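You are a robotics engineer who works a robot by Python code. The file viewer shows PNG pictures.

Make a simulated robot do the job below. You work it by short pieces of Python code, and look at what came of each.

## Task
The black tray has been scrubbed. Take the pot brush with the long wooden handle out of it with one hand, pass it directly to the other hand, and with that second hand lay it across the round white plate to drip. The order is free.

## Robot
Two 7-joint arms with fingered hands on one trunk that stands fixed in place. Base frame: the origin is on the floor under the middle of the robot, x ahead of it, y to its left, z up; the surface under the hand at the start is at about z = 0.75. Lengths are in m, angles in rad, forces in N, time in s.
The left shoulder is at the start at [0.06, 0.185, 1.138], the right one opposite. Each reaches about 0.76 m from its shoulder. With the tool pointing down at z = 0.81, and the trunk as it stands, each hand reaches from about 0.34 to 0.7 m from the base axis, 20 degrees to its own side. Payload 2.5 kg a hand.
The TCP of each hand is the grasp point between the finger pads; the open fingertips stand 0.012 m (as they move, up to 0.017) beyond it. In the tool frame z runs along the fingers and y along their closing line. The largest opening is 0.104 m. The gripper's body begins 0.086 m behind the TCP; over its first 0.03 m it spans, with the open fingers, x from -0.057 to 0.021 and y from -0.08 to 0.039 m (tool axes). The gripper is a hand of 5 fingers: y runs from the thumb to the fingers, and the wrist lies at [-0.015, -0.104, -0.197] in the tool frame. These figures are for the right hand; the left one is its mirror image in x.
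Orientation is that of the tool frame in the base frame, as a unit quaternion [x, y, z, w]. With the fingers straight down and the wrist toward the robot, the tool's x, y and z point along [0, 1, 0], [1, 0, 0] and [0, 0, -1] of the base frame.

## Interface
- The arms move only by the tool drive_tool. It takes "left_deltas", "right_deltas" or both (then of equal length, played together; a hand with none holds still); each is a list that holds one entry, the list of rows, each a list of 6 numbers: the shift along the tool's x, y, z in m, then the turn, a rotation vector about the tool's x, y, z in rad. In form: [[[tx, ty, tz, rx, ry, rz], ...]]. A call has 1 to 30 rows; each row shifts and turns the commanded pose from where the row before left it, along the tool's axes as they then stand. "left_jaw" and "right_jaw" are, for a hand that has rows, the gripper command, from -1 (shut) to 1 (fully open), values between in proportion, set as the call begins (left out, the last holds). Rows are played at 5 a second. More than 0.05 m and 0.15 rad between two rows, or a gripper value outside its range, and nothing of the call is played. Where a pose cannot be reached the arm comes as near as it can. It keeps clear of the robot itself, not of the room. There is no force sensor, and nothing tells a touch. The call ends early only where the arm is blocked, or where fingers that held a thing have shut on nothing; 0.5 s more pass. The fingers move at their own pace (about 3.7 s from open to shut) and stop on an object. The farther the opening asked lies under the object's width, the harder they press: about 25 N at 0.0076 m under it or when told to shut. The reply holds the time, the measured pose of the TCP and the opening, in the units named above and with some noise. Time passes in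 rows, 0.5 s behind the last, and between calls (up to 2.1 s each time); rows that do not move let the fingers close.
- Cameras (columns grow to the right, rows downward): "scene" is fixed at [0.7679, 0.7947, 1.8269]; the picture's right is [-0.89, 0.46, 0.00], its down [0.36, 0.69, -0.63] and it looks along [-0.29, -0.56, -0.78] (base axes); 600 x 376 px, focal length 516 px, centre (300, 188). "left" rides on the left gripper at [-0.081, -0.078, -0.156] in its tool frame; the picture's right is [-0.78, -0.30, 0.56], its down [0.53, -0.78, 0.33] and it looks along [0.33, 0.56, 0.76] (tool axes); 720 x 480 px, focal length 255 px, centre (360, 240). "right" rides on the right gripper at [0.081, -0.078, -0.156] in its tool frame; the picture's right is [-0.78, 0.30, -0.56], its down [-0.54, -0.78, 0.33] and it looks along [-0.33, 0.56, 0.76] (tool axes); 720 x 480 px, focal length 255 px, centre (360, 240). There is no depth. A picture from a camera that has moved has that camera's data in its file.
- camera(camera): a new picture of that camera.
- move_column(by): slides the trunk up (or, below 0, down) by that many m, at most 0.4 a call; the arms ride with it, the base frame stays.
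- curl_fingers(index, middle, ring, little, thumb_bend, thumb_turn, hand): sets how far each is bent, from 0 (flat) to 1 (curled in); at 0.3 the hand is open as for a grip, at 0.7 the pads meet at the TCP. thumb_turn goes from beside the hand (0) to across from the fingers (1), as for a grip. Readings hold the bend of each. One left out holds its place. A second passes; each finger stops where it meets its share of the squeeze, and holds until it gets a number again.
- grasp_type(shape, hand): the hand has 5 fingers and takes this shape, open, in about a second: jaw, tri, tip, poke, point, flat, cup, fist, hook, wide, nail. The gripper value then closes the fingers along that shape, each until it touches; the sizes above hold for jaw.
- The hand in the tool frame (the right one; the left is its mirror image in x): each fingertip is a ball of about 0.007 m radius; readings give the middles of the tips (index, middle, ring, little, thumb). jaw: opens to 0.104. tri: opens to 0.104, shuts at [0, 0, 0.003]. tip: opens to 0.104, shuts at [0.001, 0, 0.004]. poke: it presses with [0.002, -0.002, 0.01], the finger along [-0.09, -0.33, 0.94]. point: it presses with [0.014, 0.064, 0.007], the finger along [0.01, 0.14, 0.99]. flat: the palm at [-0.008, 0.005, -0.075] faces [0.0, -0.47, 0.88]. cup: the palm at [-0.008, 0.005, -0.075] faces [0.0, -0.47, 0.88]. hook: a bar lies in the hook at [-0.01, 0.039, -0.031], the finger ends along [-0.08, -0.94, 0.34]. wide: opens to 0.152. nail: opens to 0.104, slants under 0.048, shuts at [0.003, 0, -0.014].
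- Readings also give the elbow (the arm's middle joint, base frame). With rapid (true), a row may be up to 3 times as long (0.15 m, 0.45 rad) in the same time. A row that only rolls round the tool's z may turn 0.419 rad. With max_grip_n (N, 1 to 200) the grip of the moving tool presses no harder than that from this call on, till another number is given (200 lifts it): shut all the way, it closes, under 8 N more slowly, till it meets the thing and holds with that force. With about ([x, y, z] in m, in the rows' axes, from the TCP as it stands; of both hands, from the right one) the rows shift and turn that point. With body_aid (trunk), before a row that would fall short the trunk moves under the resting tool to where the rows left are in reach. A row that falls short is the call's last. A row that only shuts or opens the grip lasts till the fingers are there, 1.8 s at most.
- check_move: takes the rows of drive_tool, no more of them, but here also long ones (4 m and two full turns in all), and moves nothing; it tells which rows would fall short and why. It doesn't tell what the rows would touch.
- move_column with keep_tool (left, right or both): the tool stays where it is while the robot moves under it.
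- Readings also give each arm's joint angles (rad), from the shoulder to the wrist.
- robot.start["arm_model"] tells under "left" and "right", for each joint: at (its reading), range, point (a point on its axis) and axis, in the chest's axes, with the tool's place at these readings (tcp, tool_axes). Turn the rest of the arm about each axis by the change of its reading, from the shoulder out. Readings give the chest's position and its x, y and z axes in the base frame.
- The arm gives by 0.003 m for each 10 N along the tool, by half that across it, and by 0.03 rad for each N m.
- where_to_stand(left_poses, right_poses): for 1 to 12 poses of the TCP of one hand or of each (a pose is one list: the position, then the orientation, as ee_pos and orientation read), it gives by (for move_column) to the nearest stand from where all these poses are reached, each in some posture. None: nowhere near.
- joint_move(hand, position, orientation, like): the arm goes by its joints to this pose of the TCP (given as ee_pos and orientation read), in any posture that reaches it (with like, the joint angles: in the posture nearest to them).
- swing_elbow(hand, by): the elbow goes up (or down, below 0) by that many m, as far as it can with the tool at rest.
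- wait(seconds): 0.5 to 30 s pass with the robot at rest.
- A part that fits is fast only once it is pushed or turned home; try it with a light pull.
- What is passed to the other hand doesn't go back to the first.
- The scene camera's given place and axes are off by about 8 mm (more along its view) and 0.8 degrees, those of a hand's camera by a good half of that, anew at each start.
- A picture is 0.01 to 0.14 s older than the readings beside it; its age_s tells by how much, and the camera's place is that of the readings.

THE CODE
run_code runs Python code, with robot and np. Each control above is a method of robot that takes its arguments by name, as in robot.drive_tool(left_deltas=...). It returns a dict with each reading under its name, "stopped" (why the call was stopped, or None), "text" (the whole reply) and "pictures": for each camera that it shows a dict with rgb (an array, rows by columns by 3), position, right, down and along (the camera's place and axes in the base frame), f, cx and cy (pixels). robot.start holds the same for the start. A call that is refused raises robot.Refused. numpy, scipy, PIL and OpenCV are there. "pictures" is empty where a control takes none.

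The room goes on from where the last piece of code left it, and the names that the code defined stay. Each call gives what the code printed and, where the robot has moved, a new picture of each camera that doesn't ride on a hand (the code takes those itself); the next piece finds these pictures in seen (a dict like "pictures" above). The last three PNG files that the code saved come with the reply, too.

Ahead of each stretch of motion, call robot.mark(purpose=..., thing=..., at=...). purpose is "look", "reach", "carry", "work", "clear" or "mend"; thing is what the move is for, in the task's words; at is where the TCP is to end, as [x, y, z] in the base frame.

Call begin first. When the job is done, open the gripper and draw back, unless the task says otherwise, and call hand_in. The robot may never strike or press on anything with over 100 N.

Request:
begin()

```text
The code runs in /workdir/runs/start0.
time: 0.0
left_ee_pos: [0.4384, 0.3011, 1.0751]
left_orientation: [0.707, 0.707, 0.0, 0.0]
left_width: 0.1036
left_shape: jaw
left_bend: [0.3, 0.3, 0.3, 0.3, 0.3, 0.97]
left_fingertips: [[-0.006, 0.0579, 0.0026], [0.0113, 0.0587, 0.0038], [0.0281, 0.0603, 0.0], [0.0432, 0.0568, -0.0191], [-0.0002, -0.0596, 0.0022]]
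left_joint angles: [1.014, 1.065, -0.288, 1.946, 1.166, -1.845, 0.485]
left_elbow: [0.1895, 0.4195, 1.0849]
right_ee_pos: [0.5238, -0.0883, 0.9965]
right_orientation: [0.707, 0.707, 0.0, 0.0]
right_width: 0.1037
right_shape: jaw
right_bend: [0.3, 0.3, 0.3, 0.3, 0.3, 0.97]
right_fingertips: [[0.0068, 0.0585, 0.0032], [-0.0106, 0.059, 0.0038], [-0.0279, 0.0593, -0.0003], [-0.0431, 0.0574, -0.0188], [0.0003, -0.0587, 0.0023]]
right_joint angles: [1.299, 0.52, -1.002, 1.738, 0.817, -1.681, 0.941]
right_elbow: [0.2989, -0.3034, 1.0843]
trunk travel left (down, up): [-0.533, 0.407]
chest position: [0.0002, 0.0012, 1.1384]
chest axes: [[1.0, -0.0002, 0.0], [0.0002, 1.0, 0.0], [0.0, 0.0, 1.0]]
at 0 s; pictures: scene
```

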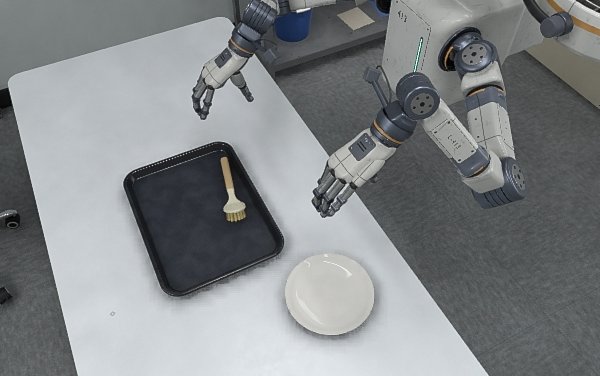

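```python
import numpy as np, cv2
from PIL import Image
print(robot.start.keys())
print(robot.start['arm_model'])
P={}
for c in ['scene','left','right']:
    r=robot.camera(camera=c)
    p=r['pictures'][c]; P[c]=p
    print(c,{k:v for k,v in p.items() if k!='rgb'})
    im=Image.fromarray(p['rgb'])
    if c=='scene': im=im.resize((1800,1128),Image.LANCZOS)
    else: im=im.resize((1440,960),Image.LANCZOS)
    im.save(c+'.png')
print(r['text'])
```

```text
dict_keys(['stopped', 'text', 'time', 'left_ee_pos', 'left_orientation', 'left_width', 'left_shape', 'left_bend', 'left_fingertips', 'left_joint angles', 'left_elbow', 'right_ee_pos', 'right_orientation', 'right_width', 'right_shape', 'right_bend', 'right_fingertips', 'right_joint angles', 'right_elbow', 'trunk travel left (down, up)', 'chest position', 'chest axes', 'pictures', 'arm_model'])
{'left': {'at': [1.01421, 1.06517, -0.28798, 1.94587, 1.16623, -1.84534, 0.48485], 'range': [[-1.15192, 2.96706], [-0.40143, 2.56563], [-2.56563, 2.56563], [0.03491, 2.51327], [-2.86234, 2.86234], [-2.00713, 2.00713], [-3.00197, 3.00197]], 'point': [[0.06, 0.1262, 0.0], [0.06, 0.185, 0.0], [0.0933, 0.2559, -0.0207], [0.1854, 0.4185, -0.0554], [0.2413, 0.3964, 0.0055], [0.3327, 0.3171, 0.1344], [0.3658, 0.3171, 0.0905]], 'axis': [[0.0, -1.0, 0.0], [0.5282, 0.0, 0.8491], [-0.4113, -0.8748, 0.2559], [0.5622, -0.4644, -0.6843], [-0.5169, 0.4486, -0.7291], [-0.3722, -0.8848, -0.2805], [-0.6019, 0.0, 0.7986]], 'slides': [False, False, False, False, False, False, False], 'tcp': [0.4372, 0.3021, -0.0628], 'tool_axes': [[0.0, 1.0, -0.0001], [1.0, 0.0, 0.0001], [0.0001, -0.0001, -1.0]]}, 'right': {'at': [1.29765, 0.51941, -1.00095, 1.73817, 0.81594, -1.68075, 0.94073], 'range': [[-1.15192, 2.96706], [-0.40143, 2.56563], [-2.56563, 2.56563], [0.03491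, 2.51327], [-2.86234, 2.86234], [-2.00713, 2.00713], [-3.00197, 3.00197]], 'point': [[0.06, -0.1262, 0.0], [0.06, -0.185, 0.0], [0.1277, -0.2252, -0.019], [0.2967, -0.3044, -0.0551], [0.3483, -0.2449, -0.0217], [0.4193, -0.1029, 0.0561], [0.4524, -0.1029, 0.0121]], 'axis': [[0.0, -1.0, 0.0], [-0.2698, 0.0, -0.9629], [0.8359, -0.4964, -0.2342], [-0.0307, -0.4683, 0.883], [0.4011, 0.8034, 0.4401], [0.6458, -0.5887, 0.4862], [0.6017, 0.0004, -0.7987]], 'slides': [False, False, False, False, False, False, False], 'tcp': [0.5237, -0.0878, -0.1412], 'tool_axes': [[-0.0007, 1.0, 0.0], [1.0, 0.0007, -0.0002], [-0.0002, 0.0, -1.0]]}}
scene {'position': array([0.7679, 0.7947, 1.8269]), 'right': array([-0.8897,  0.4565,  0.    ]), 'down': array([ 0.3555,  0.6928, -0.6274]), 'along': array([-0.2865, -0.5582, -0.7787]), 'f': 516.5, 'cx': 300.0, 'cy': 188.0, 'age_s': 0.044}
left {'position': array([0.3595, 0.2202, 1.2313]), 'right': array([-0.296 , -0.7767, -0.556 ]), 'down': array([-0.7775,  0.534 , -0.3322]), 'along': array([ 0.5549,  0.3339, -0.762 ]), 'f': 254.9, 'cx': 360.0, 'cy': 240.0, 'age_s': 0.029}
right {'position': array([ 0.4442, -0.007 ,  1.1531]), 'right': array([ 0.2968, -0.7765,  0.5558]), 'down': array([-0.7756, -0.5355, -0.334 ]), 'along': array([ 0.557 , -0.332 , -0.7613]), 'f': 254.9, 'cx': 360.0, 'cy': 240.0, 'age_s': 0.041}
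taken
at 0 s; pictures: scene.png, left.png, right.png
```

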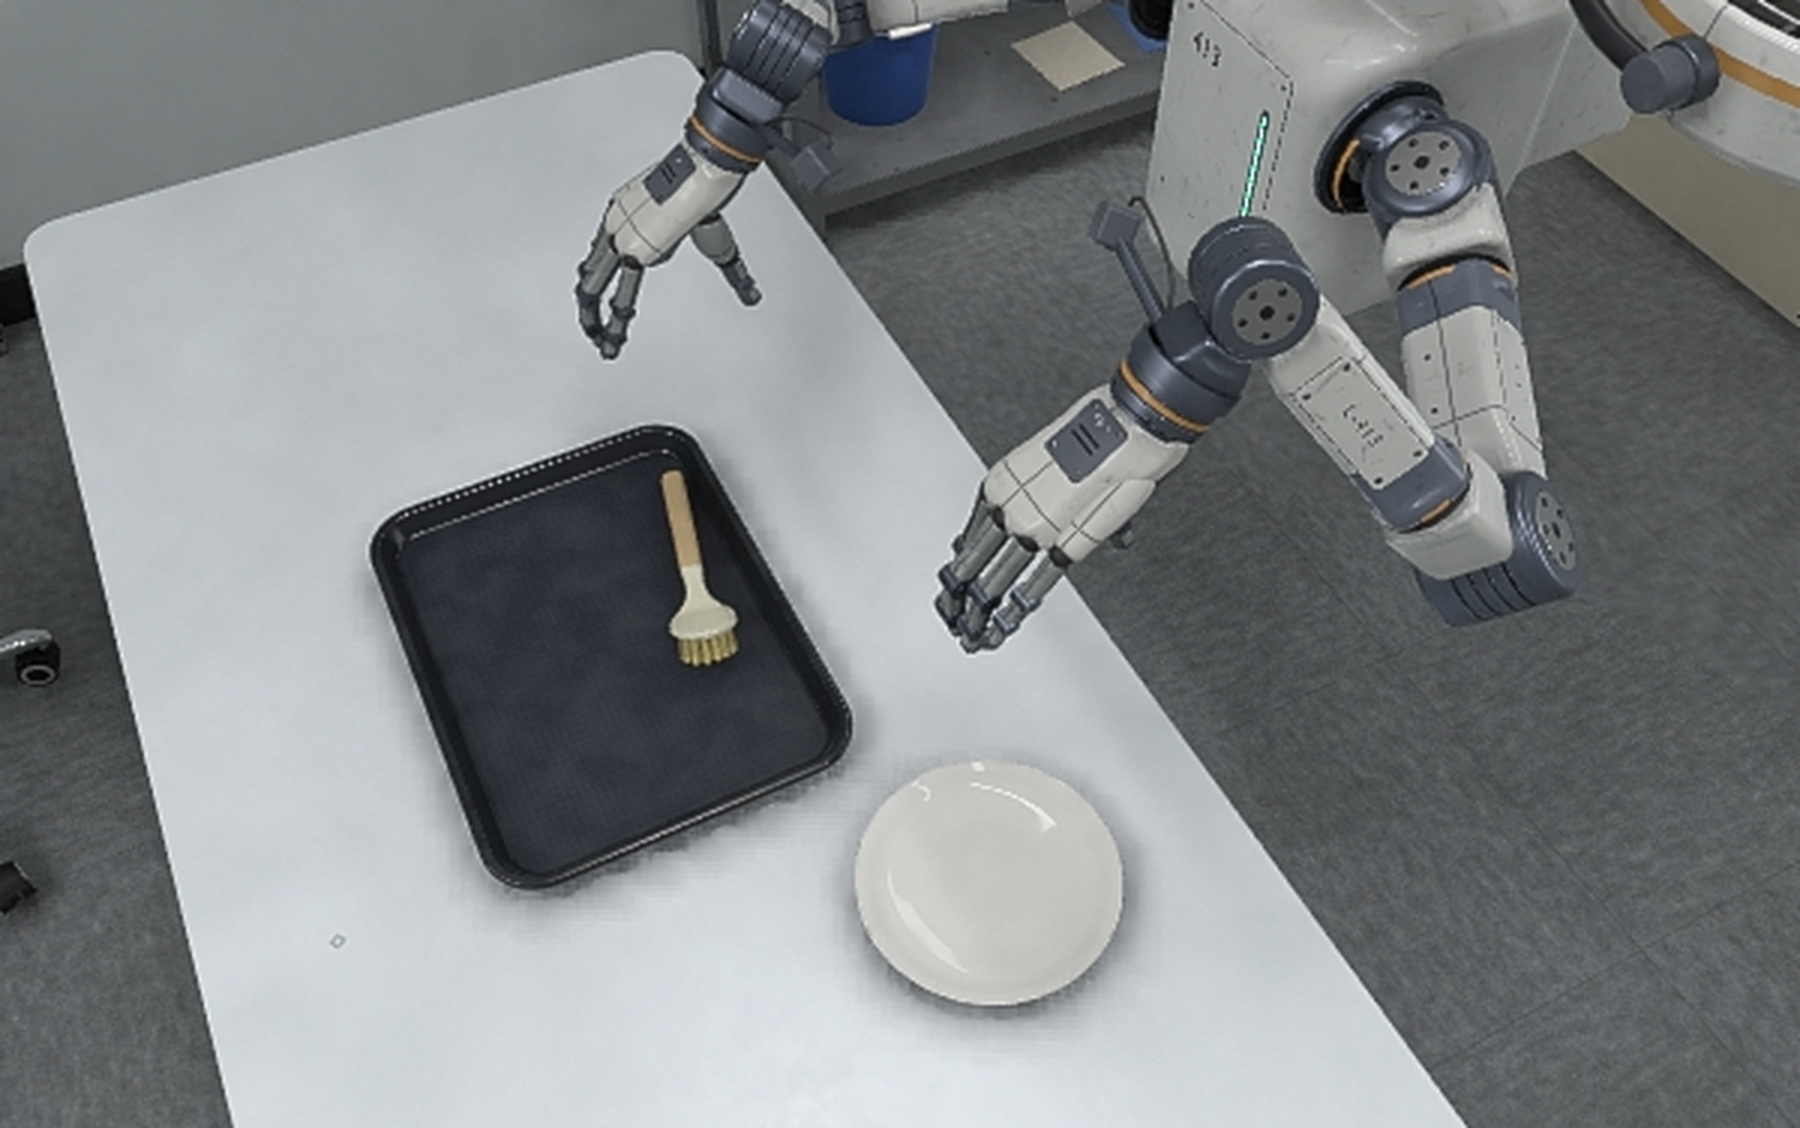

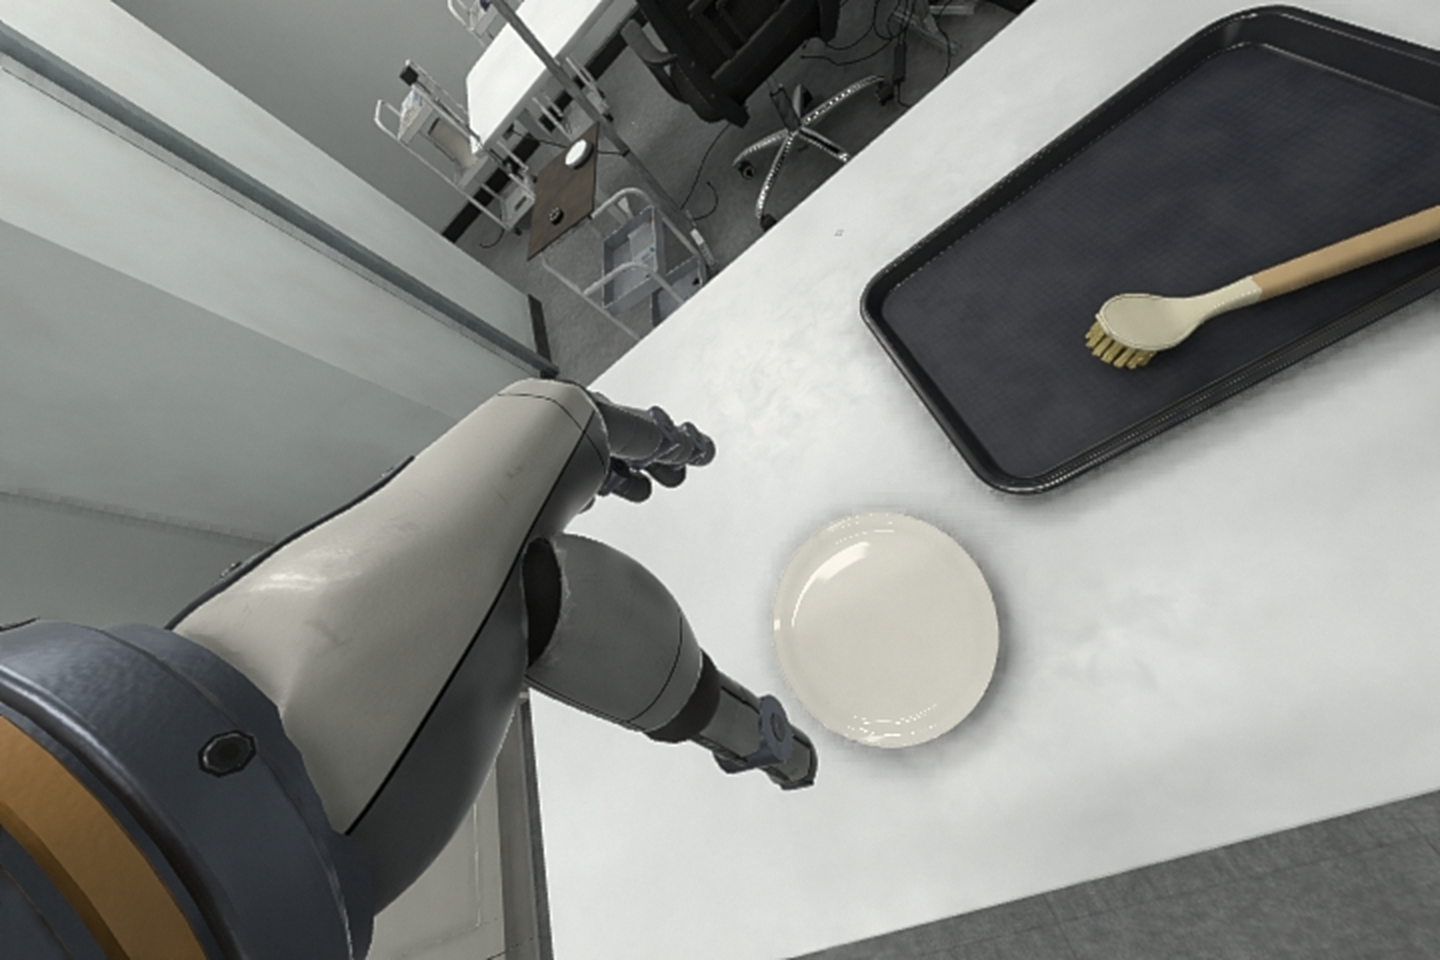

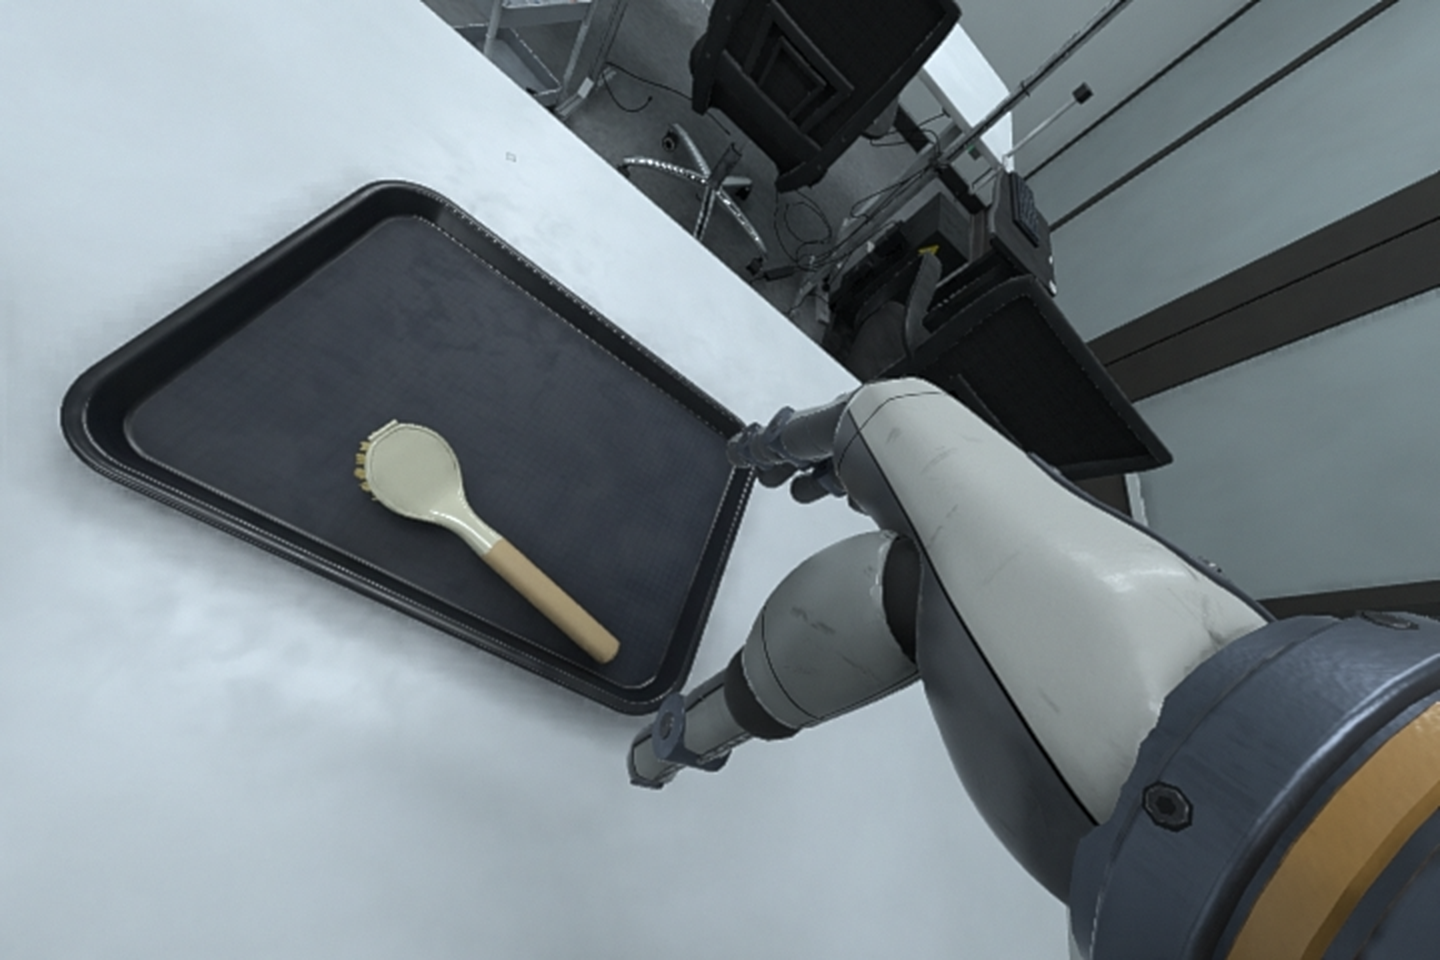

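```python
from PIL import ImageDraw
def crop(p,x0,y0,x1,y1,s,name,marks=None,grid=10):
    im=Image.fromarray(p['rgb']).crop((x0,y0,x1,y1)).resize(((x1-x0)*s,(y1-y0)*s),Image.BICUBIC)
    d=ImageDraw.Draw(im)
    if grid:
        for x in range((x0//grid+1)*grid,x1,grid):
            d.line([((x-x0)*s,0),((x-x0)*s,8)],fill=(255,0,0)); d.text(((x-x0)*s+2,8),str(x),fill=(255,0,0))
        for y in range((y0//grid+1)*grid,y1,grid):
            d.line([(0,(y-y0)*s),(8,(y-y0)*s)],fill=(255,0,0)); d.text((10,(y-y0)*s-5),str(y),fill=(255,0,0))
    if marks is not None:
        for m in marks:
            u,v=(m[0]-x0)*s,(m[1]-y0)*s
            d.ellipse([u-2,v-2,u+2,v+2],outline=(0,255,0))
    im.save(name); return im
def ray(p,u,v):
    d=p['along']+p['right']*(u-p['cx'])/p['f']+p['down']*(v-p['cy'])/p['f']
    return np.array(p['position']),d/np.linalg.norm(d)
def onz(p,u,v,z):
    o,d=ray(p,u,v); return o+d*(z-o[2])/d[2]
def proj(p,X):
    X=np.array(X)-p['position']; z=X@p['along']
    return np.stack([p['cx']+p['f']*(X@p['right'])/z,p['cy']+p['f']*(X@p['down'])/z],-1)
def tri(obs):
    A=np.zeros((3,3));b=np.zeros(3)
    for p,u,v in obs:
        o,d=ray(p,u,v);M=np.eye(3)-np.outer(d,d);A+=M;b+=M@o
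    X=np.linalg.solve(A,b)
    return X,[np.round(proj(p,X)-[u,v],1) for p,u,v in obs]
crop(P['scene'],190,130,290,240,10,'a.png')
crop(P['left'],520,70,720,210,7,'b.png')
crop(P['right'],160,190,360,370,6,'c.png')
```

```text
at 0 s; pictures: a.png, b.png, c.png
```

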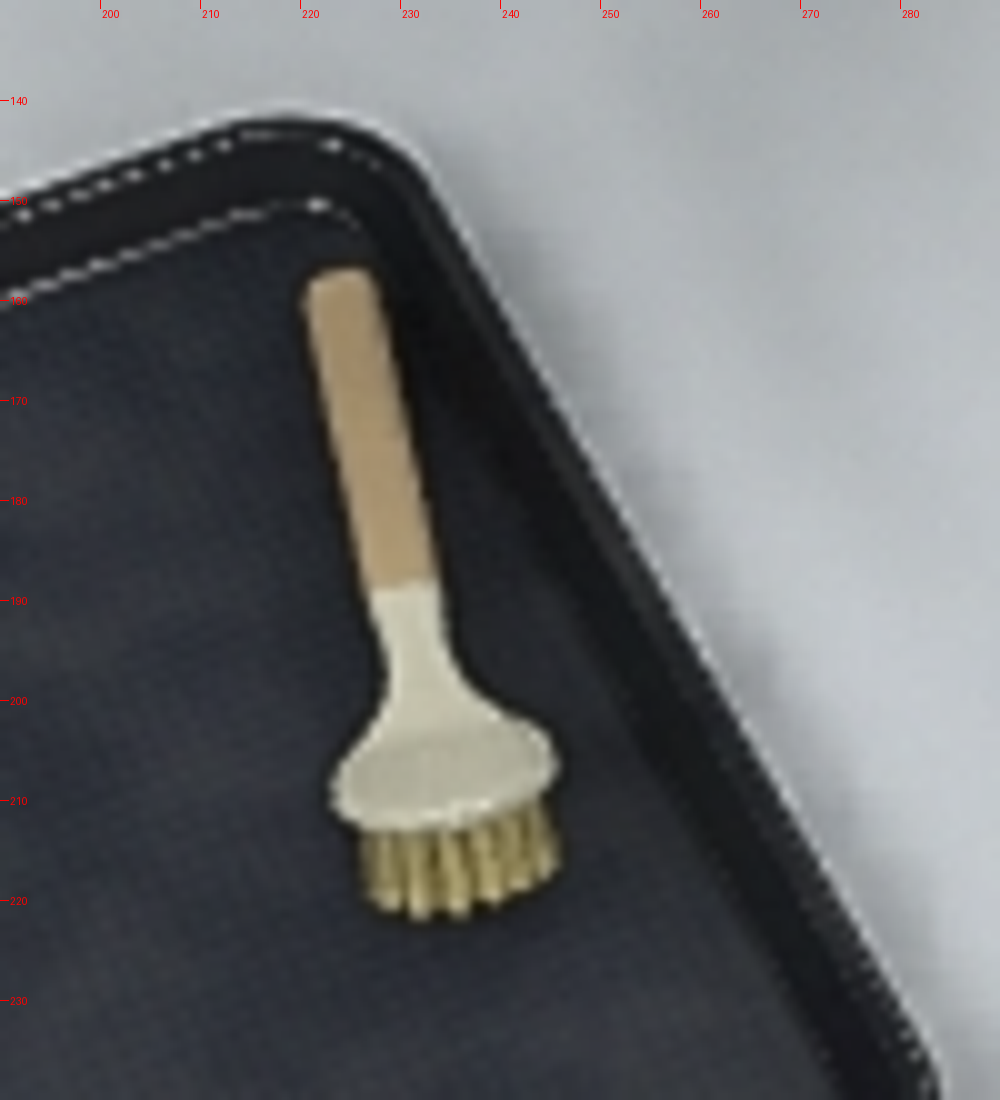

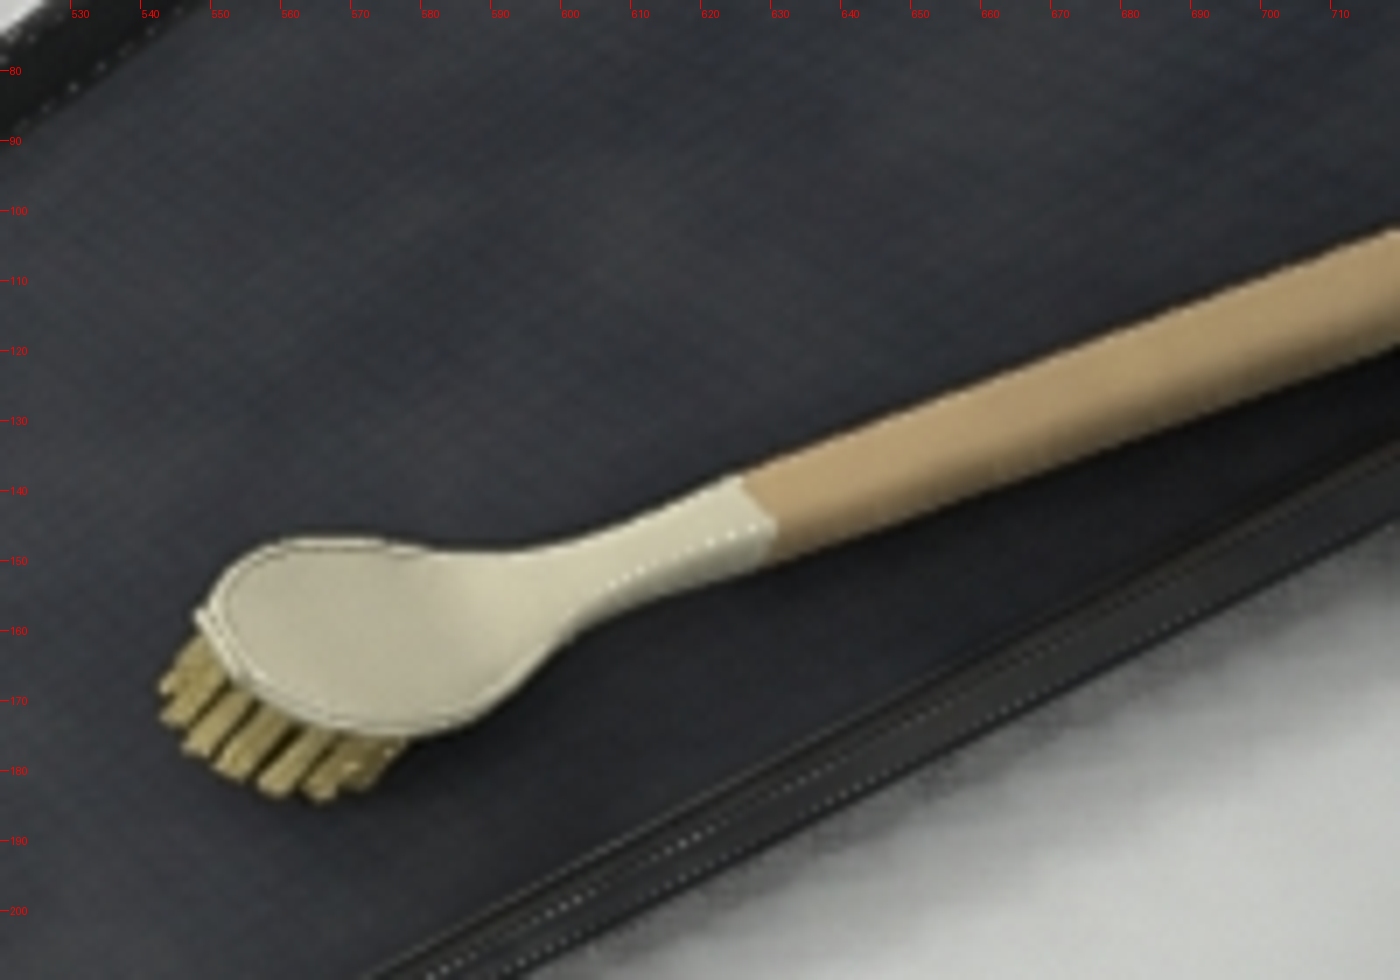

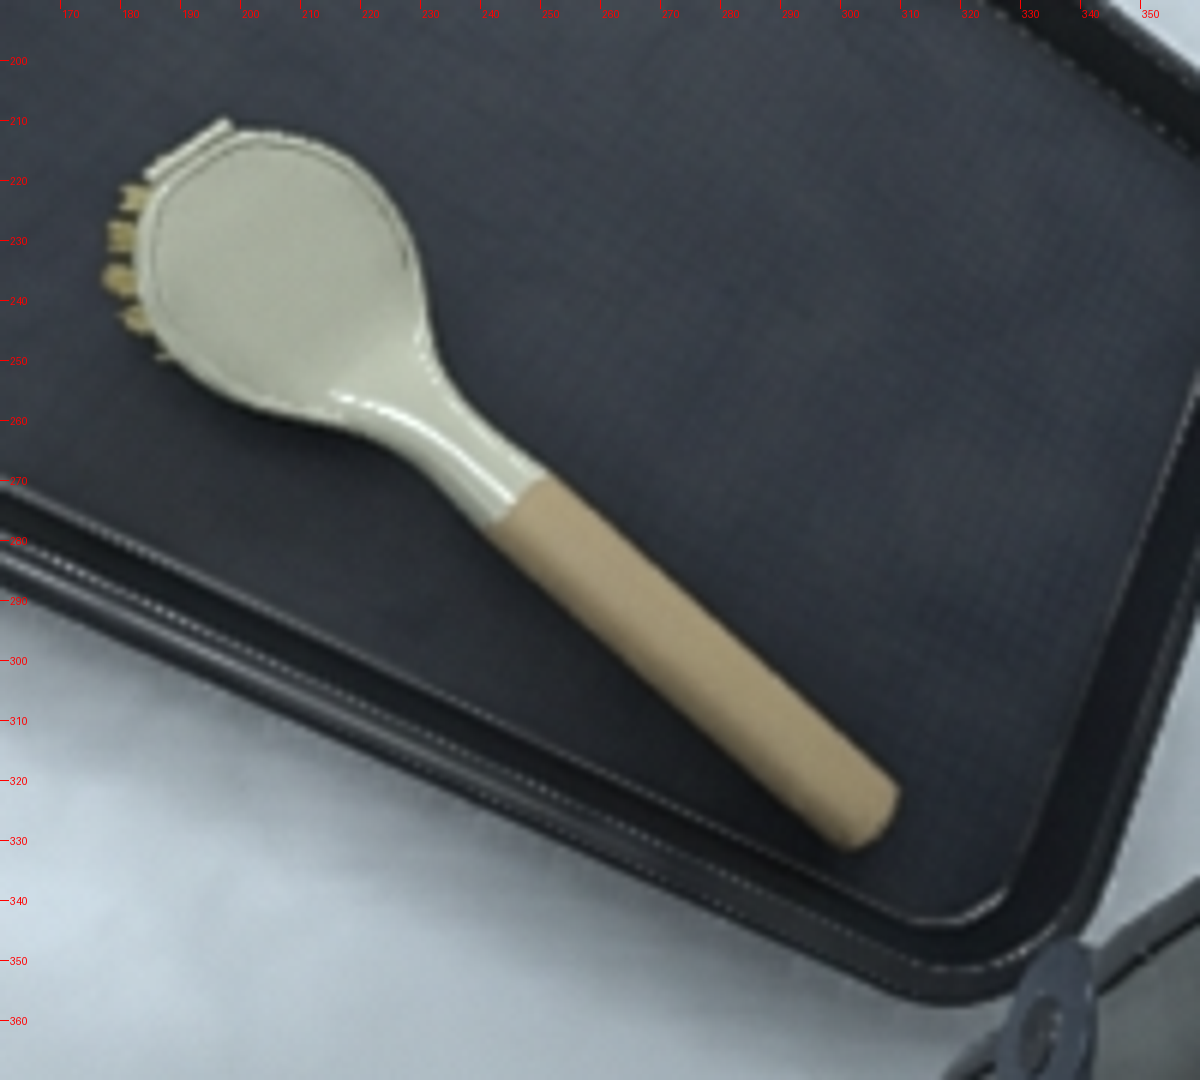

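```python
np.set_printoptions(precision=4,suppress=True)
S,L,R=P['scene'],P['left'],P['right']
print('junction top',tri([(S,230.3,188.5),(L,627.8,141.3),(R,247.5,272)]))
print(' LR',tri([(L,627.8,141.3),(R,247.5,272)]))
print('scraper',tri([(S,235.5,211),(L,551,162),(R,191.2,214.5)]))
print(' LR',tri([(L,551,162),(R,191.2,214.5)]))
print('end',tri([(S,223.8,157),(R,306.8,327.5)]))
print('mark',tri([(S,337.5/3,941/3),(L,839/2,233/2),(R,510.5/2,157/2)]))
print(' LR',tri([(L,839/2,233/2),(R,510.5/2,157/2)]))
for z in (0.75,0.76,0.77,0.78):
    print(z,'end',onz(R,306.8,327.5,z),onz(S,223.8,157,z),'plate',onz(S,989/3,882/3,z),onz(L,886/2,629/2,z))
crop(S,270,240,390,350,9,'a.png')
crop(L,370,240,520,390,7,'b.png')
crop(R,10,70,400,380,4,'c.png',grid=20)
```

```text
junction top (array([ 0.5519, -0.0237,  0.8004]), [array([-1.4, -0.4]), array([0.4, 0.2]), array([-2.8,  1. ])])
 LR (array([ 0.5556, -0.0265,  0.7952]), [array([-0.6, -0.3]), array([-0.2,  0.6])])
scraper (array([0.573 , 0.0657, 0.8253]), [array([-1.7, -0.5]), array([0.4, 1. ]), array([-3.1,  0.3])])
 LR (array([0.5762, 0.0641, 0.8227]), [array([-0.,  0.]), array([-0. ,  0.1])])
end (array([ 0.5243, -0.1317,  0.7998]), [array([-0.6, -0.3]), array([-1.2,  0.6])])
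mark (array([0.9095, 0.1561, 0.7625]), [array([-0.9, -1.3]), array([-0.8,  1.8]), array([0.4, 0.3])])
 LR (array([0.9007, 0.1535, 0.7712]), [array([0.3, 0.4]), array([ 0.3, -0.5])])
0.75 end [ 0.5372 -0.1508  0.75  ] [ 0.5113 -0.1748  0.75  ] plate [0.4538 0.3321 0.75  ] [0.4665 0.3299 0.75  ]
0.76 end [ 0.5349 -0.1472  0.76  ] [ 0.5137 -0.1658  0.76  ] plate [0.4568 0.3364 0.76  ] [0.4643 0.3276 0.76  ]
0.77 end [ 0.5326 -0.1436  0.77  ] [ 0.5161 -0.1568  0.77  ] plate [0.4597 0.3407 0.77  ] [0.4621 0.3253 0.77  ]
0.78 end [ 0.5303 -0.1401  0.78  ] [ 0.5184 -0.1478  0.78  ] plate [0.4626 0.345  0.78  ] [0.4598 0.3231 0.78  ]
at 0 s; pictures: a.png, b.png, c.png
```

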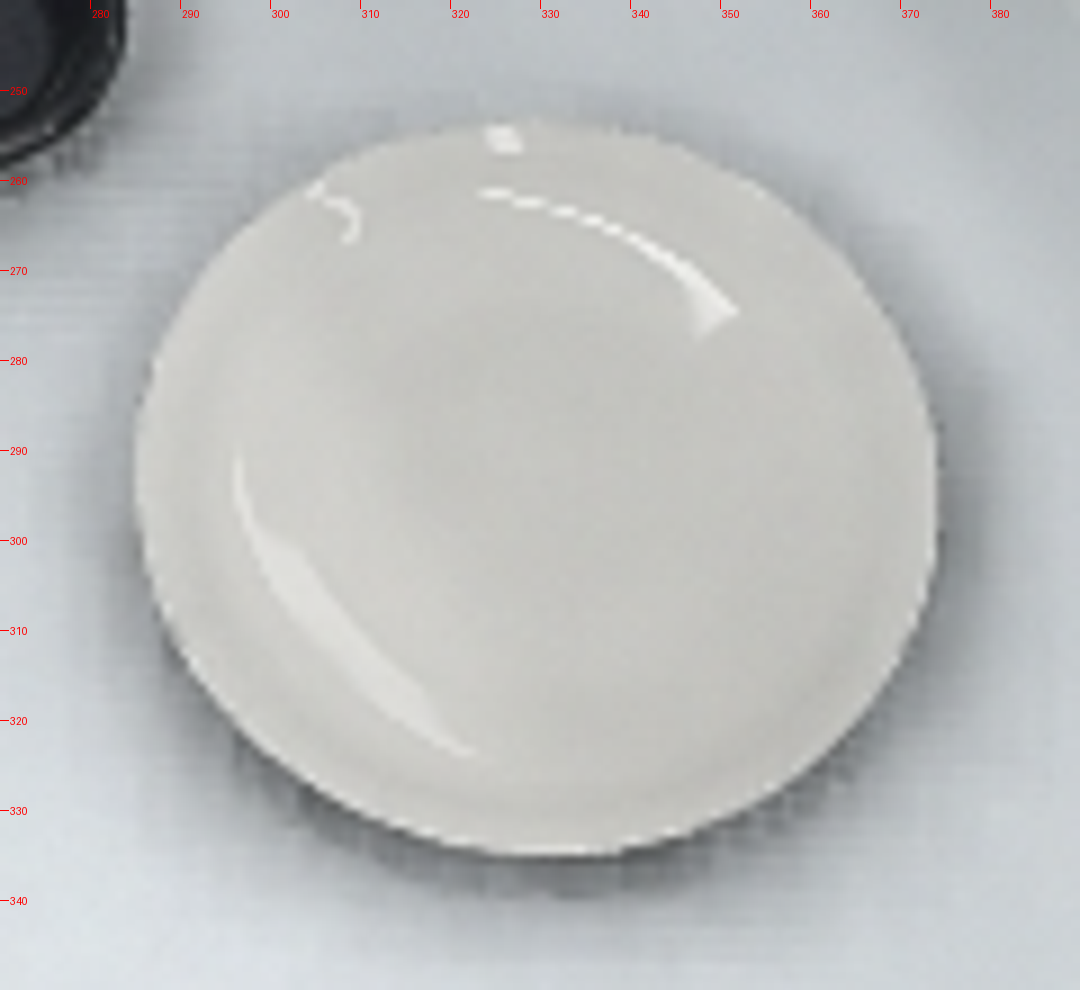

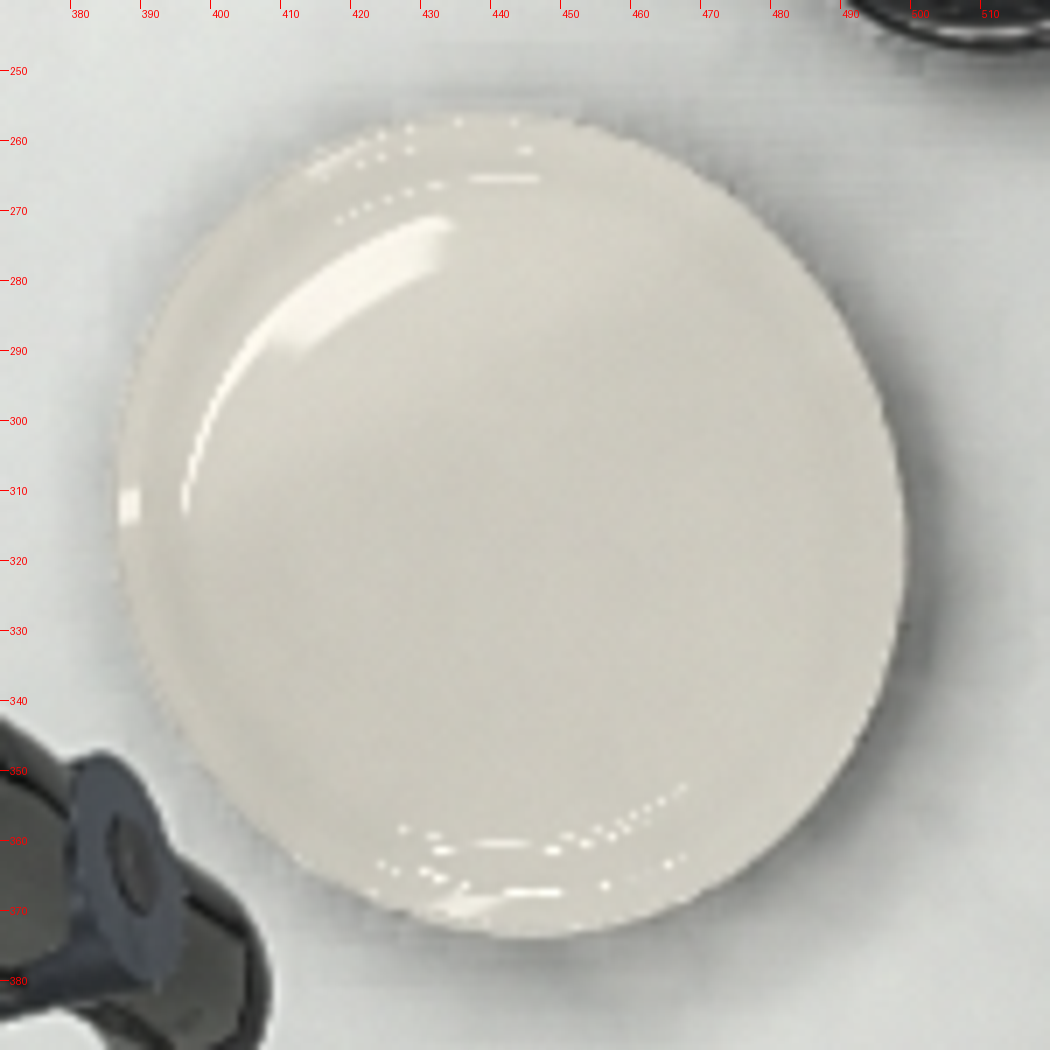

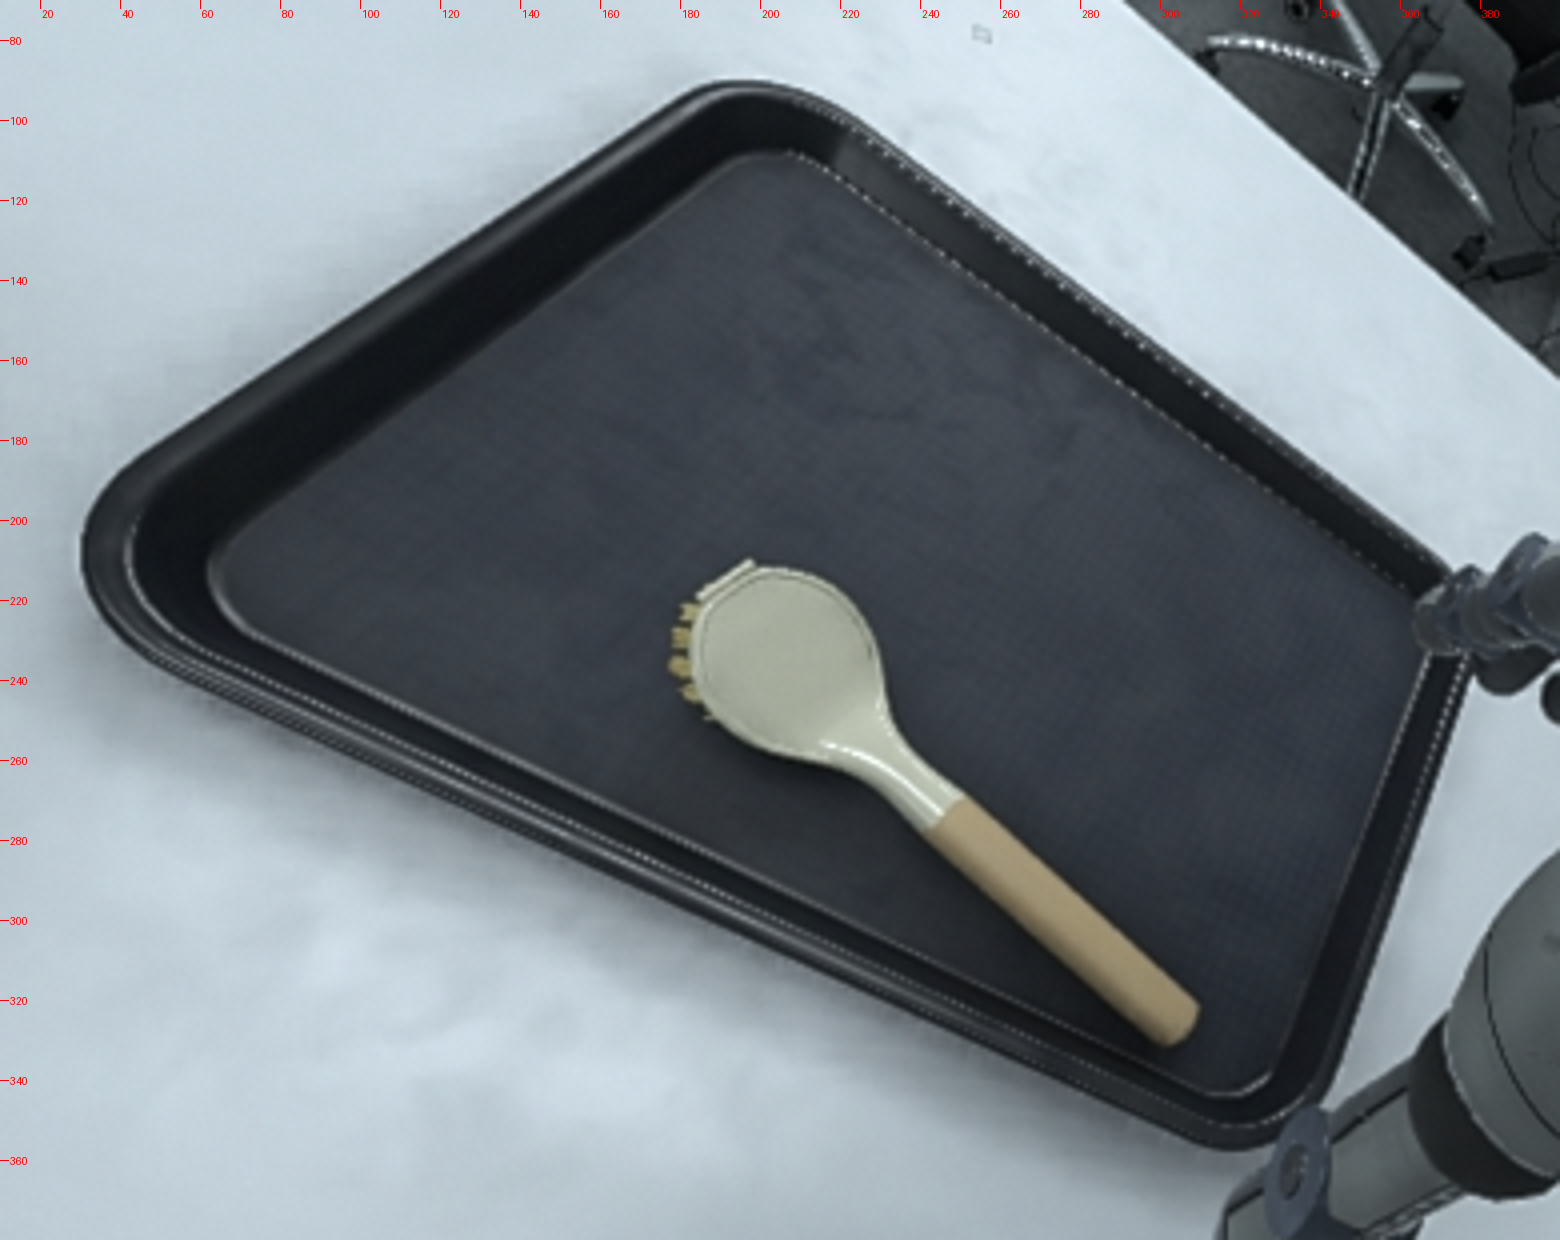

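```python
from scipy.spatial.transform import Rotation as Rot
st=robot.start
def pose(r,h): return np.array(r[h+'_ee_pos']),Rot.from_quat(r[h+'_orientation']).as_matrix()
def tips(r,h):
    p,M=pose(r,h); return p+np.array(r[h+'_fingertips'])@M.T
tl,tr=tips(st,'left'),tips(st,'right')
print(proj(S,tl),proj(S,tr),proj(L,tl),proj(R,tr),sep='\n')
crop(S,180,60,390,230,7,'a.png',marks=np.vstack([proj(S,tl),proj(S,tr)]))
crop(L,280,180,430,410,6,'b.png',marks=proj(L,tl))
crop(R,290,180,440,410,6,'c.png',marks=proj(R,tr))
```

```text
[[307.4264 204.7585]
 [311.4661 212.1113]
 [315.1224 217.9466]
 [321.2394 217.1011]
 [364.022  184.0928]]
[[198.1834 122.9661]
 [195.428  118.5653]
 [192.4888 112.7522]
 [189.7537 102.6165]
 [243.8233 105.2422]]
[[348.0836 224.3654]
 [333.981  234.8842]
 [317.2544 242.0462]
 [290.4831 247.268 ]
 [391.6748 369.9136]]
[[371.4379 224.1995]
 [385.8939 234.7737]
 [402.8986 243.2326]
 [429.4982 247.3133]
 [329.2897 368.2269]]
at 0 s; pictures: a.png, b.png, c.png
```

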